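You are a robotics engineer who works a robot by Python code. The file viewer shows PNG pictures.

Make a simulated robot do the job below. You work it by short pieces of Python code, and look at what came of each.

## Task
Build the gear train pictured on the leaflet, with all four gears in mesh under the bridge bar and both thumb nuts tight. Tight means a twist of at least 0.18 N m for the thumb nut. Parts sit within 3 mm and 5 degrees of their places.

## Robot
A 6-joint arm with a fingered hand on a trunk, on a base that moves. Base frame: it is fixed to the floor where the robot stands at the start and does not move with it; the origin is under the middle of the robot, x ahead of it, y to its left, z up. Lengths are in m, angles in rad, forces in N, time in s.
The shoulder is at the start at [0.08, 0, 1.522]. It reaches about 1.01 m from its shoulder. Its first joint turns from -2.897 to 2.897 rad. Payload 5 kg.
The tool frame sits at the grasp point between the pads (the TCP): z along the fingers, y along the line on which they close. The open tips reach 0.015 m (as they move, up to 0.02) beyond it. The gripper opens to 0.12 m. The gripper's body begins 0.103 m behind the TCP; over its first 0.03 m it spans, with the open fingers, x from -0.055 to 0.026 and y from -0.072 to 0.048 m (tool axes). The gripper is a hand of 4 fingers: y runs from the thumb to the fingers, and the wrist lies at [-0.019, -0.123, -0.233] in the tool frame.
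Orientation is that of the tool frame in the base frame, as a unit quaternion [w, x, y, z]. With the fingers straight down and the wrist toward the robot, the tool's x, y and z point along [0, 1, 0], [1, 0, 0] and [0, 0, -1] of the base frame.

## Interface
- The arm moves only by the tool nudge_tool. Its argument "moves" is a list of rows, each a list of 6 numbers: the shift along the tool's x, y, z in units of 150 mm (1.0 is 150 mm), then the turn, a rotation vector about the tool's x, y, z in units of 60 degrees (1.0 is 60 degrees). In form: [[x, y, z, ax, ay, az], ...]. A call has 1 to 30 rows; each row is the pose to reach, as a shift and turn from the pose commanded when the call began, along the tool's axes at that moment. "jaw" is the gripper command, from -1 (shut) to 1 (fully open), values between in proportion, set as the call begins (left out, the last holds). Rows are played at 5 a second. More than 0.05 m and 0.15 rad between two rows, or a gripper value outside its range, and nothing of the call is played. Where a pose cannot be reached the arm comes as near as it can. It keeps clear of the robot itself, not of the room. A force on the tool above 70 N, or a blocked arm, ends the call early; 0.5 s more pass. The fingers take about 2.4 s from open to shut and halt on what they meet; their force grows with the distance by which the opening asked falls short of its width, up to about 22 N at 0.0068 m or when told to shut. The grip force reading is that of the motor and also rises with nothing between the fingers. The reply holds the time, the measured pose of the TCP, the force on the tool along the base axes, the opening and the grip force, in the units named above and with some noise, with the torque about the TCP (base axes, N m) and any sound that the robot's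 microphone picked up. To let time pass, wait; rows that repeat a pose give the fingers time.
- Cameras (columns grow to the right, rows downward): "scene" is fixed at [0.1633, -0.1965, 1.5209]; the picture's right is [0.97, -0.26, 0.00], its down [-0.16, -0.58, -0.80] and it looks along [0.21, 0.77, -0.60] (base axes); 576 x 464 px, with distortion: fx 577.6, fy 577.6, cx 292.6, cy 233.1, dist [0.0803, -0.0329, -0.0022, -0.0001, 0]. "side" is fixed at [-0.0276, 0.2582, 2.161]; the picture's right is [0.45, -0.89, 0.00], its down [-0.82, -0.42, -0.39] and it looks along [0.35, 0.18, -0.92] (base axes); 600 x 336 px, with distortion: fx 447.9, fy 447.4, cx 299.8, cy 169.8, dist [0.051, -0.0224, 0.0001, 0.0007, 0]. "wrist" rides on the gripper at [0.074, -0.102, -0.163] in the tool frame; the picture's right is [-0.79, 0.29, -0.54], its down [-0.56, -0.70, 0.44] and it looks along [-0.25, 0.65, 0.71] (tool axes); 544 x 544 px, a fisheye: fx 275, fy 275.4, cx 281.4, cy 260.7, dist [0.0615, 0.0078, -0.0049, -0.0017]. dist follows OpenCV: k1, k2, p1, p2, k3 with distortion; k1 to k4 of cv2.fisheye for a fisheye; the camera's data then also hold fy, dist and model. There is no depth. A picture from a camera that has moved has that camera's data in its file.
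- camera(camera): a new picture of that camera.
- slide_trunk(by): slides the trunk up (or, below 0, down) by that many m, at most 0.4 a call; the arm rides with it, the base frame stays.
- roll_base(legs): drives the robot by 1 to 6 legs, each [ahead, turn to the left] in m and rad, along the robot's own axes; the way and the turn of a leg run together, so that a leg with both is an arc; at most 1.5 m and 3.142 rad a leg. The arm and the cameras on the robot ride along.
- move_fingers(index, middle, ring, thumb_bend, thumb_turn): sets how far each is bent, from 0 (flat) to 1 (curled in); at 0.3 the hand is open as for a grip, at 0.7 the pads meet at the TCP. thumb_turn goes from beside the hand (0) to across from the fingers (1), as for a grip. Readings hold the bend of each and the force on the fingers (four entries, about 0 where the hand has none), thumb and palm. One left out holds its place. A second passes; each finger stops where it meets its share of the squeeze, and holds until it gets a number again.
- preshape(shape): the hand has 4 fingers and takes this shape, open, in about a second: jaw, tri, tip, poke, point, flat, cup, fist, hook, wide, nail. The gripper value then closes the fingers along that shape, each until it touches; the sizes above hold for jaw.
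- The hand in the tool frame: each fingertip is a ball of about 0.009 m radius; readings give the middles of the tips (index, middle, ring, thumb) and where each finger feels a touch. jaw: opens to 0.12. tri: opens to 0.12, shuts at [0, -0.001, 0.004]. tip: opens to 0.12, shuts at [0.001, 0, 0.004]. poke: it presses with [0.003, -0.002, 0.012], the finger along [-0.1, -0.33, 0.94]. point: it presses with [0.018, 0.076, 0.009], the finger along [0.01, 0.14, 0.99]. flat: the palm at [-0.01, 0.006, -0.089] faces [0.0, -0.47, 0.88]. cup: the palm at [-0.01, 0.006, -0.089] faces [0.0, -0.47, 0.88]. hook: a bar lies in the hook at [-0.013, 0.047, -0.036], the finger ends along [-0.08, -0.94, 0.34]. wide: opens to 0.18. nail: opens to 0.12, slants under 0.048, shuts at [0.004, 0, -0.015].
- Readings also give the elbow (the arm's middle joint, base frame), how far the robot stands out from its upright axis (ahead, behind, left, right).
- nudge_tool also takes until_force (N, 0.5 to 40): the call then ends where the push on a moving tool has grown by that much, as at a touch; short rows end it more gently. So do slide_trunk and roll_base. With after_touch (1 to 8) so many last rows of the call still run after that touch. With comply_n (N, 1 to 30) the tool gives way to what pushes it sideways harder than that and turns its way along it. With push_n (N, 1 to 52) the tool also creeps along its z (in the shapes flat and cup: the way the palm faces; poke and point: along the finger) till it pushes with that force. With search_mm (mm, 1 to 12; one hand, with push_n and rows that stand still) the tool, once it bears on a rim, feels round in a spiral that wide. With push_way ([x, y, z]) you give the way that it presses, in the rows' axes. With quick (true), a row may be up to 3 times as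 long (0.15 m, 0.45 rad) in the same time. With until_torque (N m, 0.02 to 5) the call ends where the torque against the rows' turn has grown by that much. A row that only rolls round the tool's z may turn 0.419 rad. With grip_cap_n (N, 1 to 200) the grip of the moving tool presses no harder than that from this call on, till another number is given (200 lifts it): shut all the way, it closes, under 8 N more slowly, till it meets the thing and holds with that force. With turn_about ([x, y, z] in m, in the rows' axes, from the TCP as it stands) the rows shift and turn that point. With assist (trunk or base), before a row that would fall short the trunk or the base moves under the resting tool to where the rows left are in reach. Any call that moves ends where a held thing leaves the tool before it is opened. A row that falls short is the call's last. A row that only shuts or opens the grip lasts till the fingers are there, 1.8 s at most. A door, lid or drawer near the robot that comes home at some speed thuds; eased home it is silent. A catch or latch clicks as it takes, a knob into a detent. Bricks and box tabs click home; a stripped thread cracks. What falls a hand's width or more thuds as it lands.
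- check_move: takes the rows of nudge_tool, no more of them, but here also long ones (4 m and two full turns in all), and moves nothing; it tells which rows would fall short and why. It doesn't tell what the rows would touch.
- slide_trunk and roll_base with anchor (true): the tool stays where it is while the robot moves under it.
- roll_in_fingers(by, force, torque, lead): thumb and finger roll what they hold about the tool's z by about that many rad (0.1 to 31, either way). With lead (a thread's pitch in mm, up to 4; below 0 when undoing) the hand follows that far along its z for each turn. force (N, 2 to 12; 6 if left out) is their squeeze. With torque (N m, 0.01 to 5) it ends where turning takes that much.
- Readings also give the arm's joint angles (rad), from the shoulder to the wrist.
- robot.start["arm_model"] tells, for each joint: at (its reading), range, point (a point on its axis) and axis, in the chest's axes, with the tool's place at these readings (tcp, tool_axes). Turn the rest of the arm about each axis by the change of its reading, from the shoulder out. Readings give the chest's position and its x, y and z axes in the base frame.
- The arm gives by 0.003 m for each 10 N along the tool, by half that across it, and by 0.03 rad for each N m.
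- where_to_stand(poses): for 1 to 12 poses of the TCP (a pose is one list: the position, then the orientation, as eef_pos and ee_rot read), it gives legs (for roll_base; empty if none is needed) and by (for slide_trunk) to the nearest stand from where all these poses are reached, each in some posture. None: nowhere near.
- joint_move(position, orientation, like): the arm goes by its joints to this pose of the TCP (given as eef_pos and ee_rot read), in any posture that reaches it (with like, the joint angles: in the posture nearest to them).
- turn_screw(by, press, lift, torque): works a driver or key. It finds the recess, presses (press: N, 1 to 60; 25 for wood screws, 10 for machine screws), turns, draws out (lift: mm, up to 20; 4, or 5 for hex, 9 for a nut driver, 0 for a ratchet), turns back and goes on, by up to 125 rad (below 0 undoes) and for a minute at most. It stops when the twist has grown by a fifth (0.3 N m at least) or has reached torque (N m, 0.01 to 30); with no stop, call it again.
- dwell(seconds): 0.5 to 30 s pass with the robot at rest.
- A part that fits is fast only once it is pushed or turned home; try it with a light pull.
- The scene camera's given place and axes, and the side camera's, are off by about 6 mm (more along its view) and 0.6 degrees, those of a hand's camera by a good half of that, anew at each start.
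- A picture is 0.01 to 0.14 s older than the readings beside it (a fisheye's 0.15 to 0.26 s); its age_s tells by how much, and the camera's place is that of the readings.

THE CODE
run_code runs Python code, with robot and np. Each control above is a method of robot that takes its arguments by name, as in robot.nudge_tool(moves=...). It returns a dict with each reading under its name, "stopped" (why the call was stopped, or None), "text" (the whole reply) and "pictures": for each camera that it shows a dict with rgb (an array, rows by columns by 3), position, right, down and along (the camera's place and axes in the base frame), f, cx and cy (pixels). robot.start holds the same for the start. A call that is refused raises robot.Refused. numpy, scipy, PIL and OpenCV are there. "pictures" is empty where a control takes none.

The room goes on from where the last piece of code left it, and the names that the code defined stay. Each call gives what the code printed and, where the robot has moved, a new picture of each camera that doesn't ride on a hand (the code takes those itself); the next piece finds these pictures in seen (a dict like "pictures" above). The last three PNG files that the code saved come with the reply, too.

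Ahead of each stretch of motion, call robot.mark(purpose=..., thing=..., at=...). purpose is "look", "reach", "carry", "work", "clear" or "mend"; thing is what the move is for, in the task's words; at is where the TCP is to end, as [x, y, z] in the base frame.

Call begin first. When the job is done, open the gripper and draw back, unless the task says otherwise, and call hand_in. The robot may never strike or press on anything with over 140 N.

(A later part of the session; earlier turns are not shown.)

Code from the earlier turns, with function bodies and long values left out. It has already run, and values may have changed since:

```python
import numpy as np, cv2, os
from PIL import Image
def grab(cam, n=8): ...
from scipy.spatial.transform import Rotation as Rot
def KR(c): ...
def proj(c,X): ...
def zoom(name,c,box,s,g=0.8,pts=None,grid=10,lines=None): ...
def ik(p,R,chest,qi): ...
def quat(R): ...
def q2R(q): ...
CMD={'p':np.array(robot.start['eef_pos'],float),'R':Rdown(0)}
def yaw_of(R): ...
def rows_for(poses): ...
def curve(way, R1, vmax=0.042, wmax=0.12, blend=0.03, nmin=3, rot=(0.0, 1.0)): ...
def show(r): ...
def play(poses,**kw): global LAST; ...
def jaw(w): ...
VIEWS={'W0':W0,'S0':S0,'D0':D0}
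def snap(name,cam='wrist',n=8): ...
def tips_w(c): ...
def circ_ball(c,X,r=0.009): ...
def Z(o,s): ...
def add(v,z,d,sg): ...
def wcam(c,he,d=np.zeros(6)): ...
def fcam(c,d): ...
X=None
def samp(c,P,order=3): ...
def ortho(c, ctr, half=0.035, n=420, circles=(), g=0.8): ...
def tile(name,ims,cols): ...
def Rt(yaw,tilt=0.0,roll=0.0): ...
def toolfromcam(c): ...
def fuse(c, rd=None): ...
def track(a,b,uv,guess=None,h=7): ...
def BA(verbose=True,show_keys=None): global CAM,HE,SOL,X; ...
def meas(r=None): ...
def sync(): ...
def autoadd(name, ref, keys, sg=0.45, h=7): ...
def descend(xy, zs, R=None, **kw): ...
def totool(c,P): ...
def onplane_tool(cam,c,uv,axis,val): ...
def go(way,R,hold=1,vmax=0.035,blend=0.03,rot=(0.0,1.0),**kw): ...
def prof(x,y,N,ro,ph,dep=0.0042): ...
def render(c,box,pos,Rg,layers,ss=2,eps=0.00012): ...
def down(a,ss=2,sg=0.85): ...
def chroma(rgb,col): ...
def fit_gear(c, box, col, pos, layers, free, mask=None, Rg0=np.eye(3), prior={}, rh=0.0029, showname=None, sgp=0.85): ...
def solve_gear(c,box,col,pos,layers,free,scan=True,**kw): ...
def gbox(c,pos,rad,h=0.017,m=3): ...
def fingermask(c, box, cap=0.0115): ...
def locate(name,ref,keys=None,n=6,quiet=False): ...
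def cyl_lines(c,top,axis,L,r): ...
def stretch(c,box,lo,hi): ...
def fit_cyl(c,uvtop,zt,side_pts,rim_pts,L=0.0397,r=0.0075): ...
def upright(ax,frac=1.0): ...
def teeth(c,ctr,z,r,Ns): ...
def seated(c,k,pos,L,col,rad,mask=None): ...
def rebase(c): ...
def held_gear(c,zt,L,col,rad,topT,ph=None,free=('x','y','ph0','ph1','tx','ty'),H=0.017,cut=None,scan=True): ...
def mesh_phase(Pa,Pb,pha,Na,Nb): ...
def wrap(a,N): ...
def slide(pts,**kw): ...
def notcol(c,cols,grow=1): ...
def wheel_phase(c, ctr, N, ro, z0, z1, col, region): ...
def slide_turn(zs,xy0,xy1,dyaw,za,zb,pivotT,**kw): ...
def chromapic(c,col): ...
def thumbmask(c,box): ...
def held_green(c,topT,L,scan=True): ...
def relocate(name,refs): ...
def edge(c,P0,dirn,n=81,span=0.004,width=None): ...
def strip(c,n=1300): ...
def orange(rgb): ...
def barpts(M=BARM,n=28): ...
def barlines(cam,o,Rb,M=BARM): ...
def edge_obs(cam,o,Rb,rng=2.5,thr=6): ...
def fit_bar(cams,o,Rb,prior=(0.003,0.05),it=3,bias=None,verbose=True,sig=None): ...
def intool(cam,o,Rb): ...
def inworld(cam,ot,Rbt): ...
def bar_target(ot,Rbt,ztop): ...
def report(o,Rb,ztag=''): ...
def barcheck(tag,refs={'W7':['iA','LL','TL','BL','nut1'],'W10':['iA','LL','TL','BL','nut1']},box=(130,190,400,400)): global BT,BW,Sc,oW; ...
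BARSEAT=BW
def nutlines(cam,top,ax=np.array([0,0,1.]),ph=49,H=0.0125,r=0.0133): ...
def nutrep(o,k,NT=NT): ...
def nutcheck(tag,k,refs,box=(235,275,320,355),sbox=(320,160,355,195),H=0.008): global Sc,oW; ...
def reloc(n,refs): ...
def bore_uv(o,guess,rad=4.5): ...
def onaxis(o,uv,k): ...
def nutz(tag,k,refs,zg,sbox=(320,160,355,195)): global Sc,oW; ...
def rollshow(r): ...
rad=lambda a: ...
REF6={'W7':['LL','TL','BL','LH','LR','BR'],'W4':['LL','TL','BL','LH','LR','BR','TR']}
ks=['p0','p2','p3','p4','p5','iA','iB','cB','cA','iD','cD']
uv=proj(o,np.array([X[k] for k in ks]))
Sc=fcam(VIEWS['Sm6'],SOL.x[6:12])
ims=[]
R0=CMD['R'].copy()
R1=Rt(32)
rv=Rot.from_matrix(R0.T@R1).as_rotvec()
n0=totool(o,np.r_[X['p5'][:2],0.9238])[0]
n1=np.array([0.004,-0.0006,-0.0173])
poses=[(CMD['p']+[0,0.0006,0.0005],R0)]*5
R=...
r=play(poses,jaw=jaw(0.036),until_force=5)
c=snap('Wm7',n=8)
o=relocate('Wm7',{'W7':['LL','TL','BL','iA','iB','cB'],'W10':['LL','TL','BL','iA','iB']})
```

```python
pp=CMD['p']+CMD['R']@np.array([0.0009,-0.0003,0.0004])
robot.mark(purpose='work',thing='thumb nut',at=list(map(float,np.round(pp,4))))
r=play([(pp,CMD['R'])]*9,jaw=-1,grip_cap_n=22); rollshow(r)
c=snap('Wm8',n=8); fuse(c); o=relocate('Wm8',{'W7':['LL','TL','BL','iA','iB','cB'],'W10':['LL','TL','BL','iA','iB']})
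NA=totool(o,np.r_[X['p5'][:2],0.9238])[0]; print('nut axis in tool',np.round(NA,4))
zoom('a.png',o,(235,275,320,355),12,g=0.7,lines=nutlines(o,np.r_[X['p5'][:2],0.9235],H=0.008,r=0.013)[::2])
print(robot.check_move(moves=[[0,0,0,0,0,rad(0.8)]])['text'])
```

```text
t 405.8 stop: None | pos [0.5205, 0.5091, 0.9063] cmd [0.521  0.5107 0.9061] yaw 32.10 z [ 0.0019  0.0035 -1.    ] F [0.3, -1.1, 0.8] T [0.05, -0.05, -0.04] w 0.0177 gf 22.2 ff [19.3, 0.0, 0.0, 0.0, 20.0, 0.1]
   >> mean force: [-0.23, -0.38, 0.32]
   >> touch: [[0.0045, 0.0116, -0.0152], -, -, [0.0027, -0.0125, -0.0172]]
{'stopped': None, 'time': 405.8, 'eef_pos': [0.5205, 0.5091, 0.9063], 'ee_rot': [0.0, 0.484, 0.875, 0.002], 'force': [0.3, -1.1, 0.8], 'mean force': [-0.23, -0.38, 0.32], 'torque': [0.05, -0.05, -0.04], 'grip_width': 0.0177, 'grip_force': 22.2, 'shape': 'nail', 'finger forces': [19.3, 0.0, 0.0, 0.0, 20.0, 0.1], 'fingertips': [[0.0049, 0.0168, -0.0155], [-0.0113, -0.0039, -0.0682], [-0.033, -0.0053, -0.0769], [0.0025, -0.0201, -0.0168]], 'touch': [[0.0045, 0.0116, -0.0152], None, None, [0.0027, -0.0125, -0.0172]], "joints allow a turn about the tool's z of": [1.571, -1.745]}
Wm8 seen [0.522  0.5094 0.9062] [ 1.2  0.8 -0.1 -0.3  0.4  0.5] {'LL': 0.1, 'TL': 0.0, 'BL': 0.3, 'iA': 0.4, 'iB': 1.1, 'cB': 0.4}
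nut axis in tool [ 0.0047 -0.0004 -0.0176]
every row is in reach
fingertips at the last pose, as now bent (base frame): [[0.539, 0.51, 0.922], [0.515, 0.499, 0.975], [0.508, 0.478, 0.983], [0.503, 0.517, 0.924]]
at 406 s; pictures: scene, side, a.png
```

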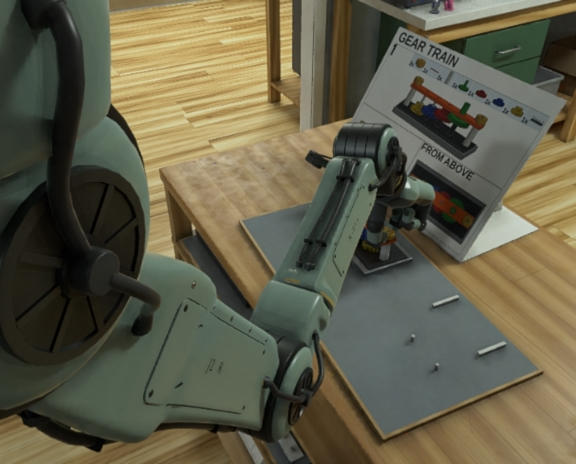

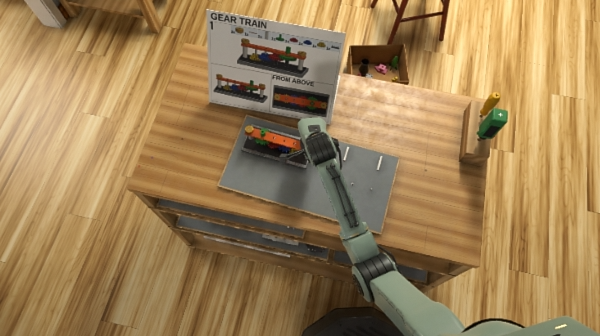

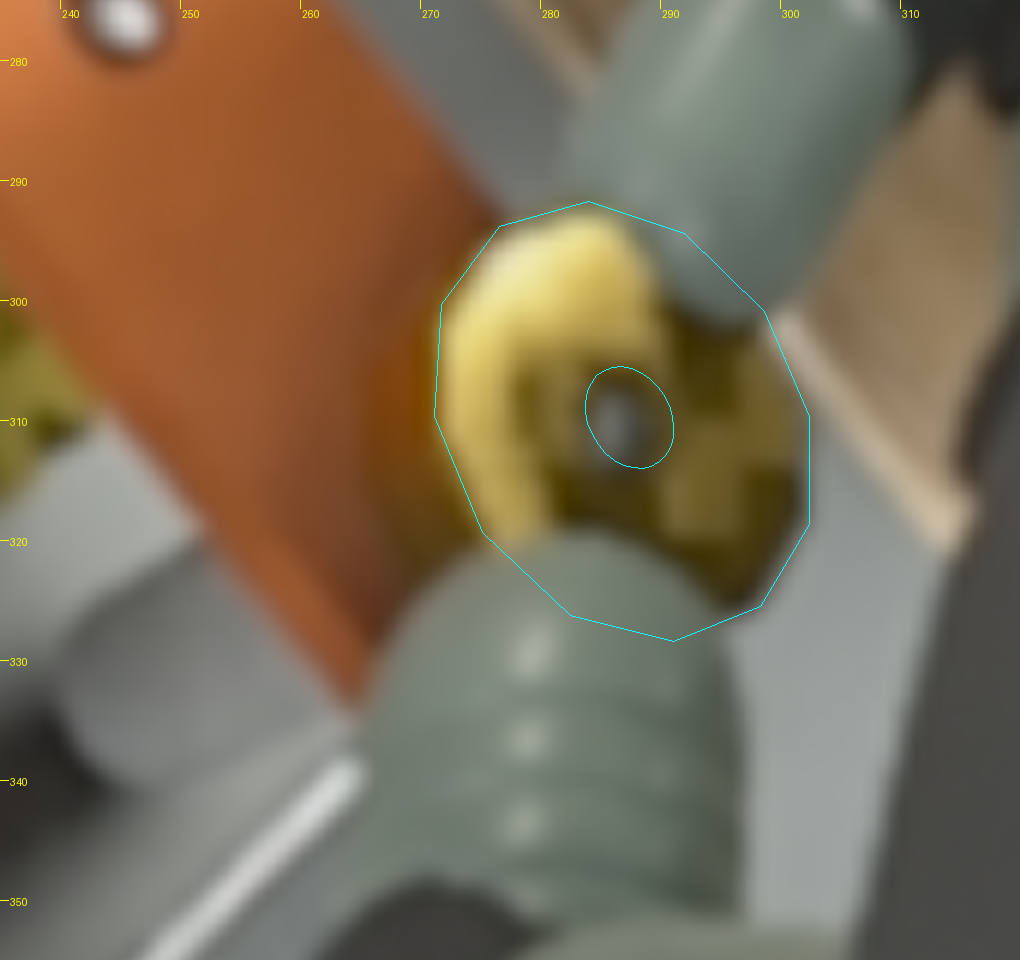

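```python
PV=[0.0045,-0.0005,0]
rows=[[0,0,0,0,0,rad(a)] for a in np.arange(1,31)*0.025]
r=robot.nudge_tool(moves=rows,until_torque=0.29,turn_about=PV); LAST=r; rollshow(r)
R=meas()[1]; print('yaw',np.degrees(np.arctan2(R[1,1],R[0,1])))
c=snap('Wm9',n=8); fuse(c); zoom('a.png',c,(235,275,320,355),12,g=0.7)
```

```text
{'stopped': None, 'time': 413.7, 'eef_pos': [0.5178, 0.508, 0.9059], 'ee_rot': [0.0, 0.769, 0.639, 0.001], 'force': [-0.6, -0.2, 1.1], 'torque': [0.05, -0.03, 0.27], 'grip_width': 0.0177, 'grip_force': 22.1, 'shape': 'nail', 'finger forces': [22.1, 0.0, 0.0, 0.0, 22.7, 0.1], 'fingertips': [[0.0043, 0.0153, -0.0155], [-0.0109, -0.0028, -0.0691], [-0.0333, -0.0048, -0.0779], [0.0037, -0.0202, -0.0167]], 'touch': [[0.0034, 0.0112, -0.0147], None, None, [0.005, -0.0142, -0.0172]], "joints allow a turn about the tool's z of": [0.873, -2.618]}
yaw -10.550331283814284
at 414 s; pictures: scene, side, a.png
```

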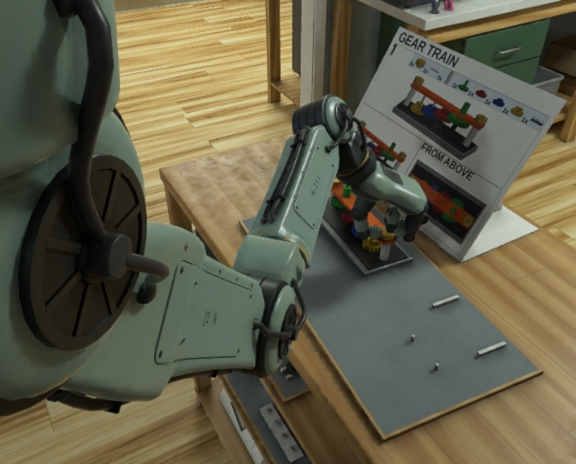

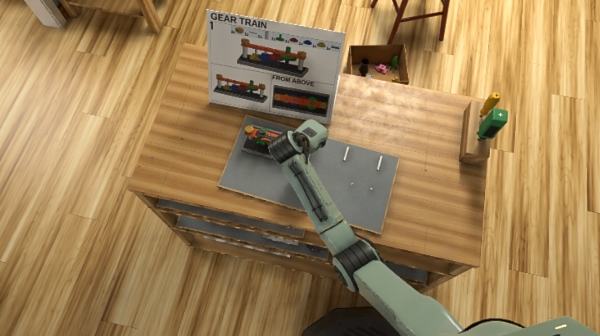

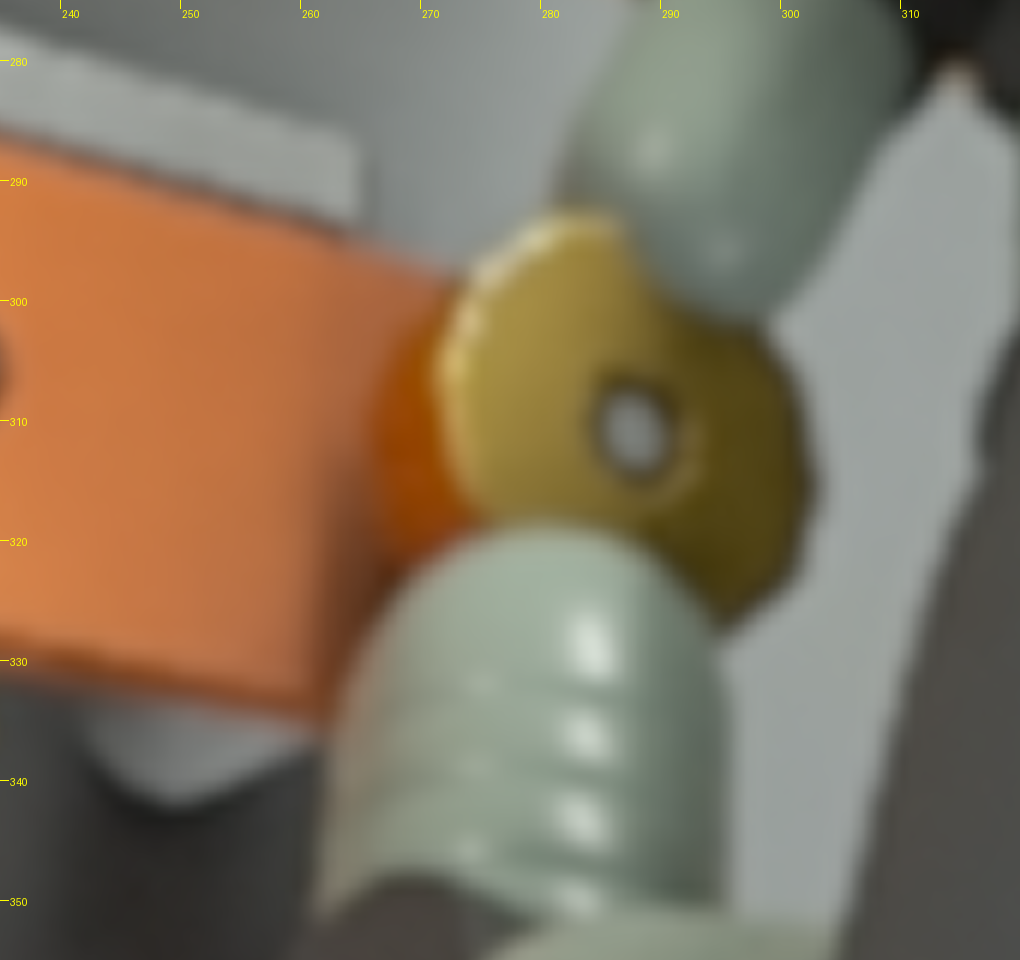

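```python
for i in range(2):
    r=robot.dwell(seconds=0.5); LAST=r; print(r['torque'],r['force'],r.get('mean force'),r['finger forces'],r.get('touch'),[k for k in r if 'sound' in k or 'heard' in k])
c=snap('Wm10',n=12); fuse(c); o=relocate('Wm10',REF6)
zoom('a.png',o,(0,190,330,420),3.3)
print(np.round(totool(o,np.r_[X['p5'][:2],0.9238]),4))
```

```text
[0.04, -0.06, 0.27] [0.0, -1.0, 0.9] [-0.25, -1.01, 0.48] [22.0, 0.0, 0.0, 0.0, 22.4, 0.0] [[0.0041, 0.0106, -0.0146], None, None, [0.0044, -0.0135, -0.0176]] []
[0.03, -0.06, 0.24] [-0.2, -1.3, 0.1] [-0.47, -1.06, 0.38] [22.1, 0.0, 0.1, 0.1, 22.6, 0.0] [[0.0041, 0.0111, -0.0144], None, None, [0.005, -0.0143, -0.017]] []
Wm10 seen [0.5185 0.5092 0.906 ] [ 0.8  1.3 -0.3  0.1  0.2  0.1] {'LL': 0.1, 'TL': 0.4, 'BL': 0.1, 'LH': 0.0, 'LR': 0.1, 'BR': 0.1, 'TR': 0.1}
[[ 0.0041 -0.0001 -0.0177]]
at 415 s; pictures: scene, side, a.png
```

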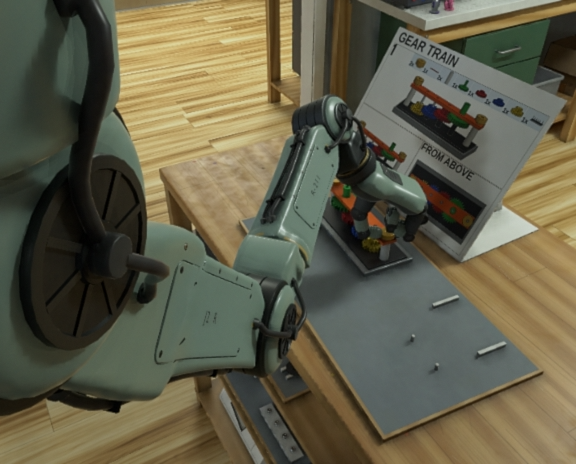

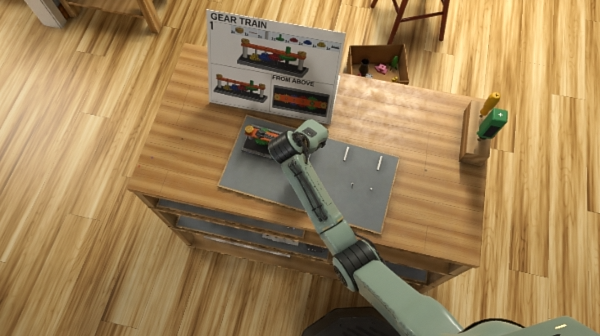

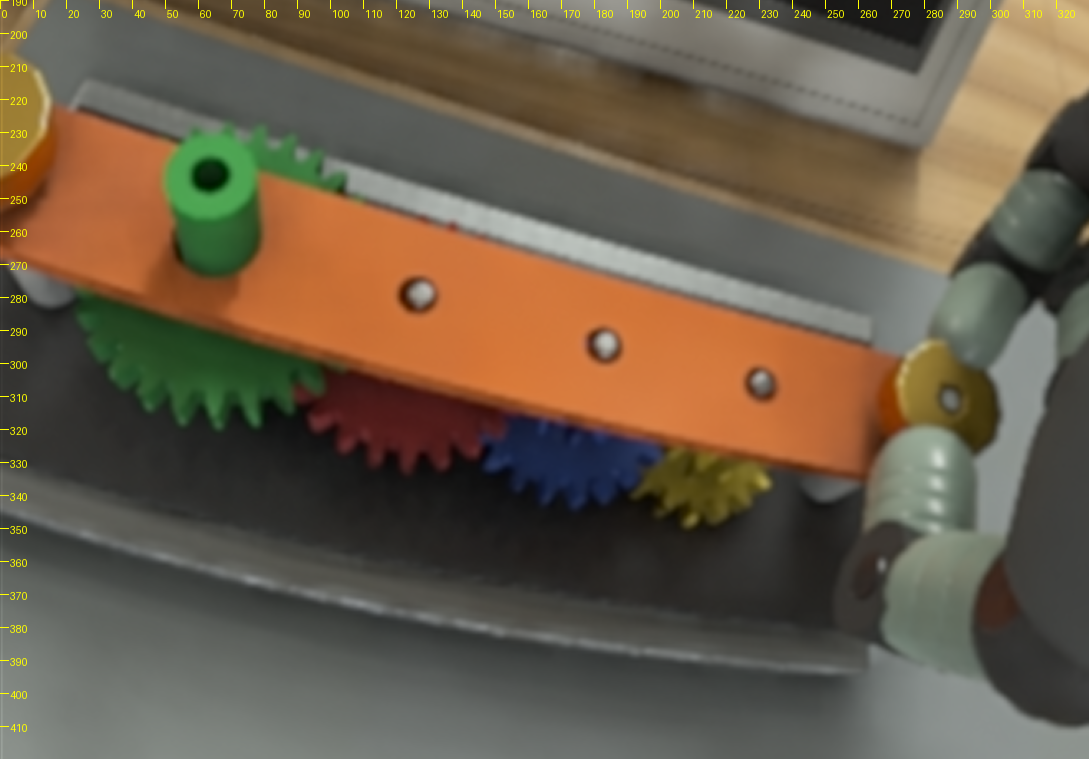

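```python
CMD['p']=o['tcp'].copy(); CMD['R']=meas()[1]; p=CMD['p'].copy()
robot.mark(purpose='clear',thing='gear train',at=[0.43,0.42,0.99])
r=play([(p,CMD['R']),(p+[0,0,0.004],CMD['R']),(p+[0,0,0.014],CMD['R']),(p+[0,0,0.028],CMD['R']),(p+[-0.002,-0.002,0.044],CMD['R'])],jaw=jaw(0.04))
r=go([[p[0]-0.02,p[1]-0.02,0.985],[0.43,0.42,0.99]],Rt(25),hold=2,vmax=0.035,jaw=1)
c=snap('Wf',n=16); fuse(c); VIEWS['Sf']=grab('scene',24); VIEWS['Df']=grab('side',12)
zoom('a.png',c,(0,0,544,544),2,grid=50)
Sc=fcam(VIEWS['Sf'],SOL.x[6:12])
zoom('b.png',Sc,(300,165,420,280),9)
zoom('c.png',VIEWS['Df'],(195,0,410,240),4.5,g=1.0)
```

```text
t 417.2 stop: None | pos [0.5164, 0.5063, 0.9506] cmd [0.5165 0.5072 0.95  ] yaw -10.87 z [ 0.0034  0.0054 -1.    ] F [-0.5, -0.9, 0.0] T [0.0, -0.01, -0.01] w 0.0401 gf 0.2 ff [0.0, 0.0, 0.1, 0.0, 0.1, 0.1]
t 419.2 stop: None | pos [0.4299, 0.4193, 0.9911] cmd [0.43 0.42 0.99] yaw 24.65 z [-0.0034  0.0022 -1.    ] F [1.2, 0.2, -0.2] T [0.0, -0.03, -0.05] w 0.1151 gf 0.1 ff [0.0, 0.0, 0.0, 0.0, 0.0, 0.0]
   >> mean force: [-0.38, -0.12, 0.1]
at 419 s; pictures: scene, side, a.png, b.png, c.png
```

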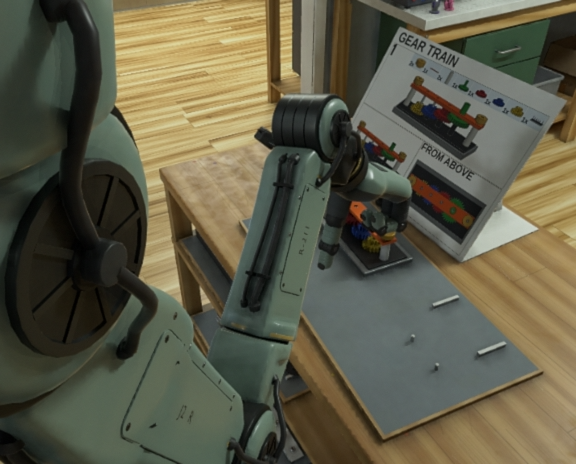

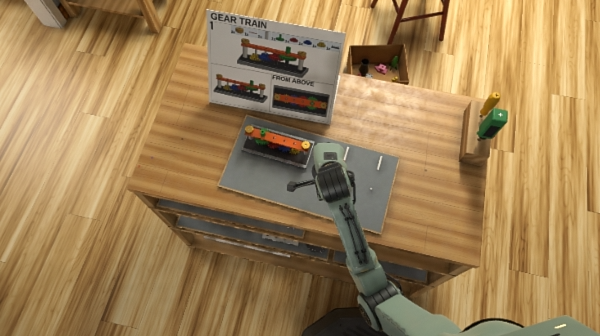

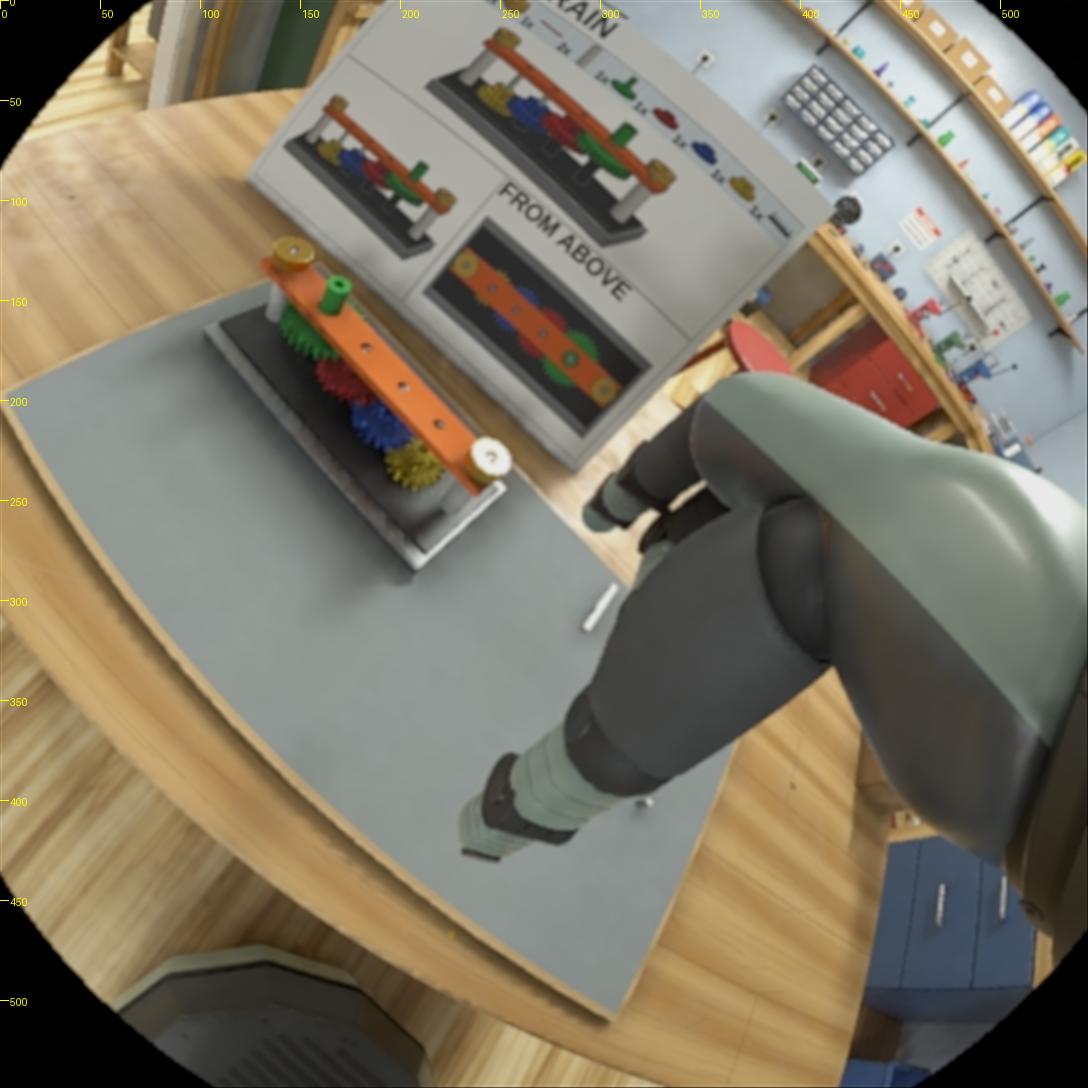

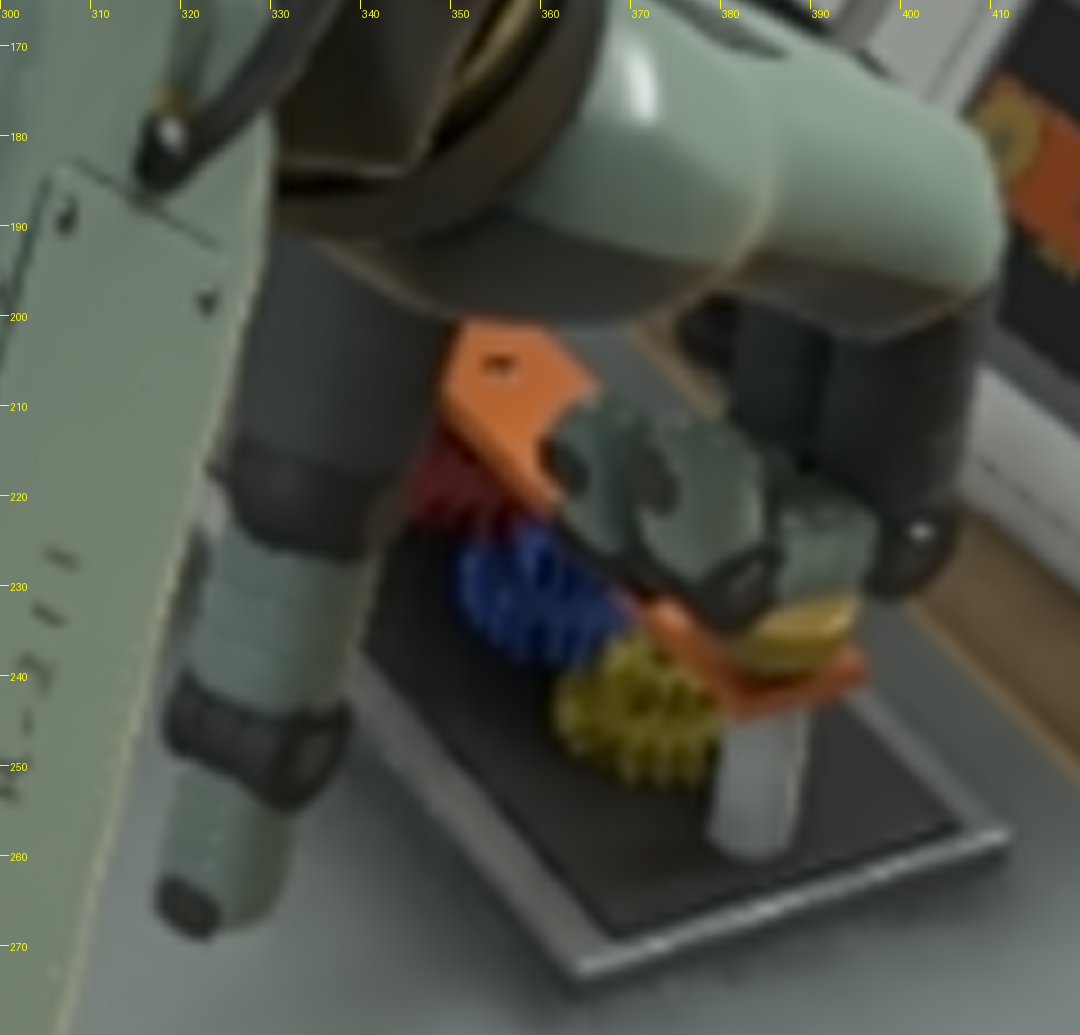

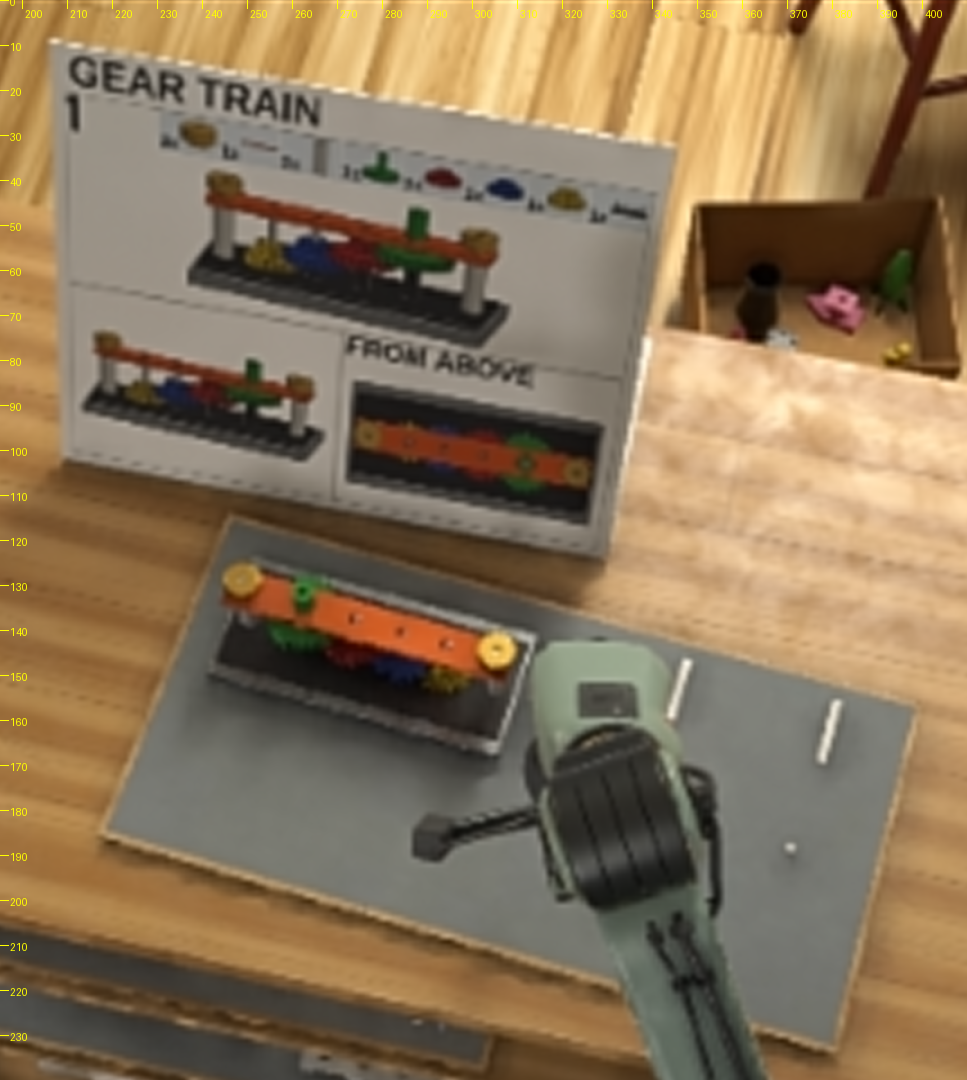

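```python
o=relocate('Wf',{'W7':['LL','TL','BL','LH','LR','BR','iA','iB'],'W4':['LL','TL','BL','LH','LR','BR','TR']})
ow,Rw=fit_bar([o,fcam(VIEWS['Sm0'],SOL.x[6:12])],*BARSEAT,prior=(0.002,0.03)); report(ow,Rw)
L=[]
for k in ('p0','p5'): L+=nutlines(o,np.r_[X[k][:2],0.9233],H=0.008,r=0.013)[::2]
zoom('a.png',o,(95,105,275,295),5.8,g=0.75,lines=L)
zoom('b.png',VIEWS['Wm0'],(260,35,380,175),7.5,g=0.7)
```

```text
Wf seen [0.4293 0.4197 0.9918] [-0.5  0.4  0.6 -0.2 -0.1 -0. ] {'LL': 0.1, 'TL': 0.1, 'BL': 0.2, 'LH': 0.1, 'LR': 0.0, 'BR': 0.1, 'iA': 1.2, 'iB': 0.1, 'TR': 0.1}
n [167, 178] res 0.11 d mm [-0.12 -0.99  0.06] deg [ 1.13 -0.18 -0.09] sd [0.18 0.19 0.22 0.19 0.09 0.08]
 h0 bottom z 0.9057  post-hole mm [ 1.11 -0.62]
 h1 bottom z 0.9059  post-hole mm [ 1.26 -0.56]
 h2 bottom z 0.9060  post-hole mm [ 1.41 -0.55]
 h3 bottom z 0.9062  post-hole mm [ 1.53 -0.65]
 h4 bottom z 0.9063  post-hole mm [ 1.66 -0.55]
 h5 bottom z 0.9064  post-hole mm [ 1.79 -0.45]
 yaw 99.43 pitch 0.24 roll 0.59
at 419 s; pictures: a.png, b.png
```

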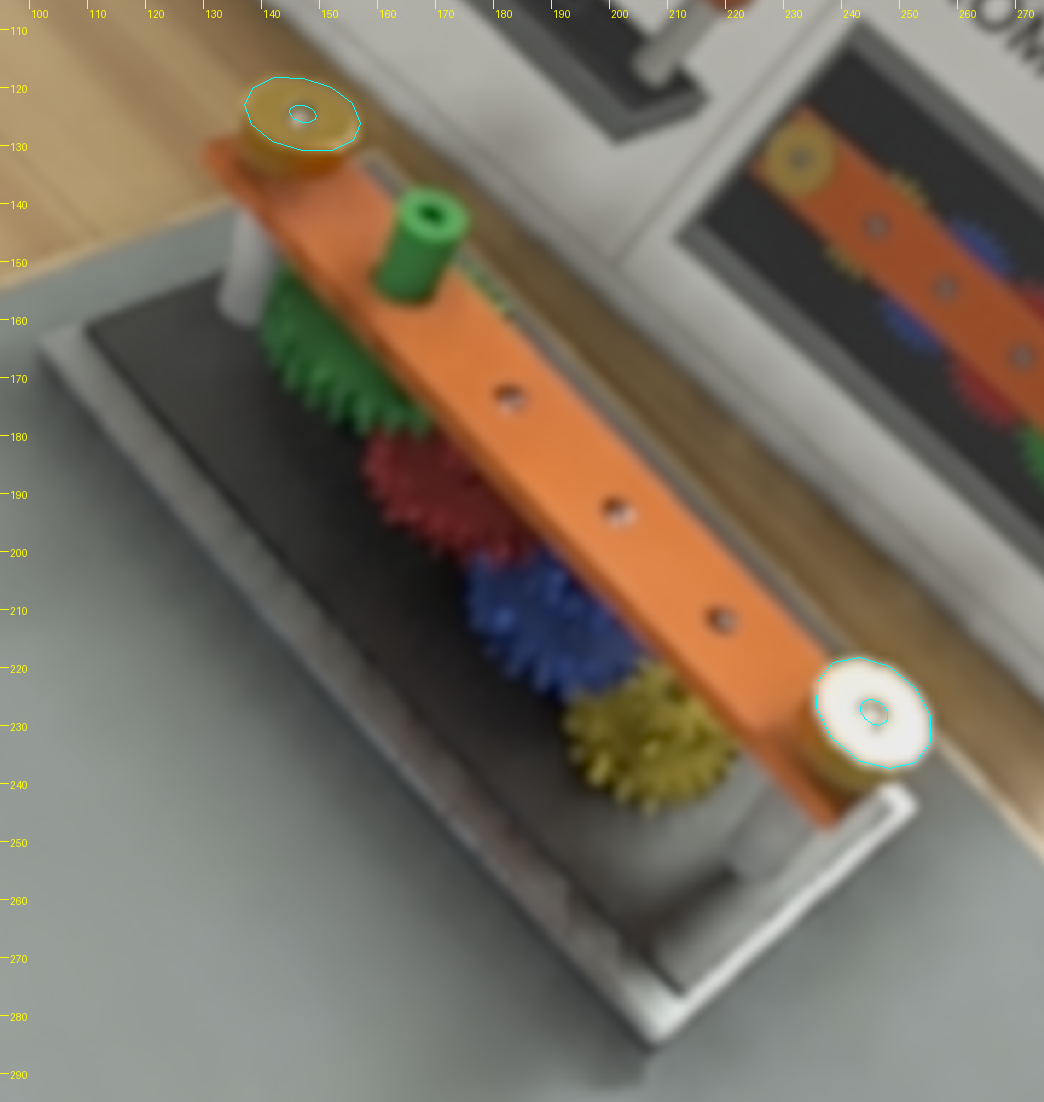

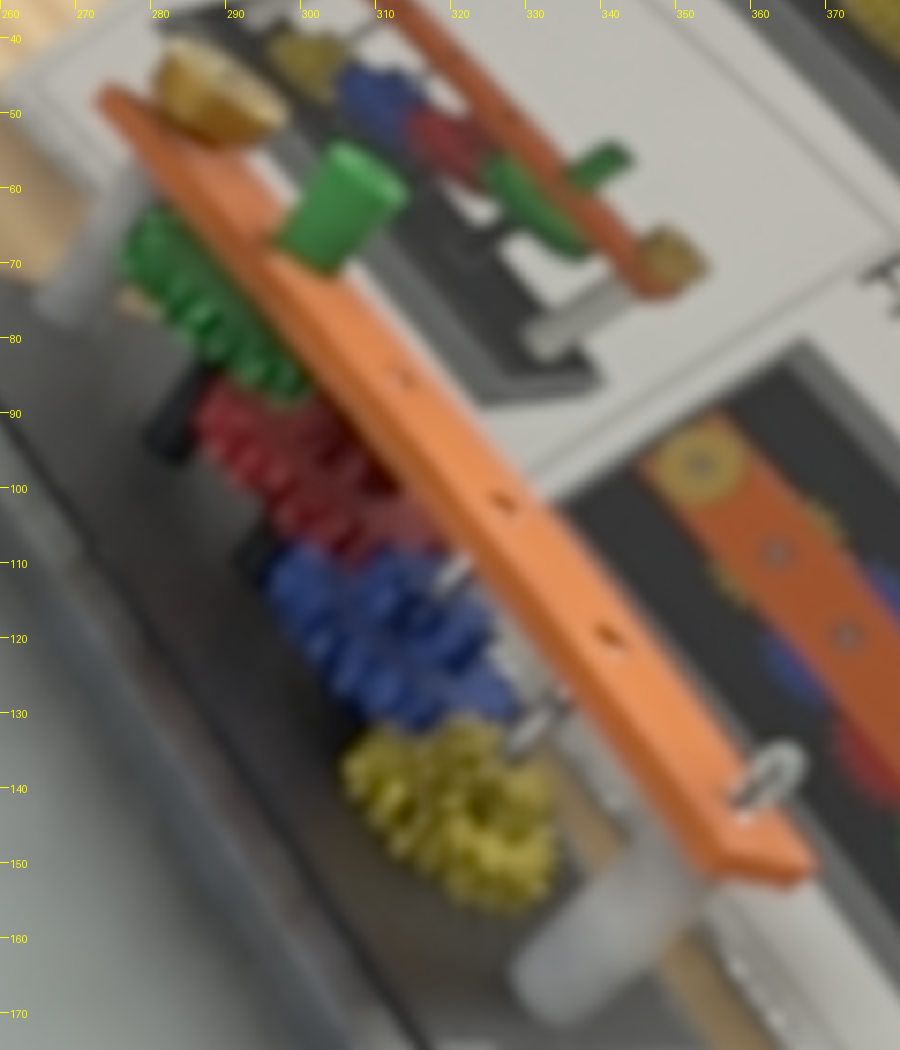

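Request:
hand_in()

```text
Handed in.
```

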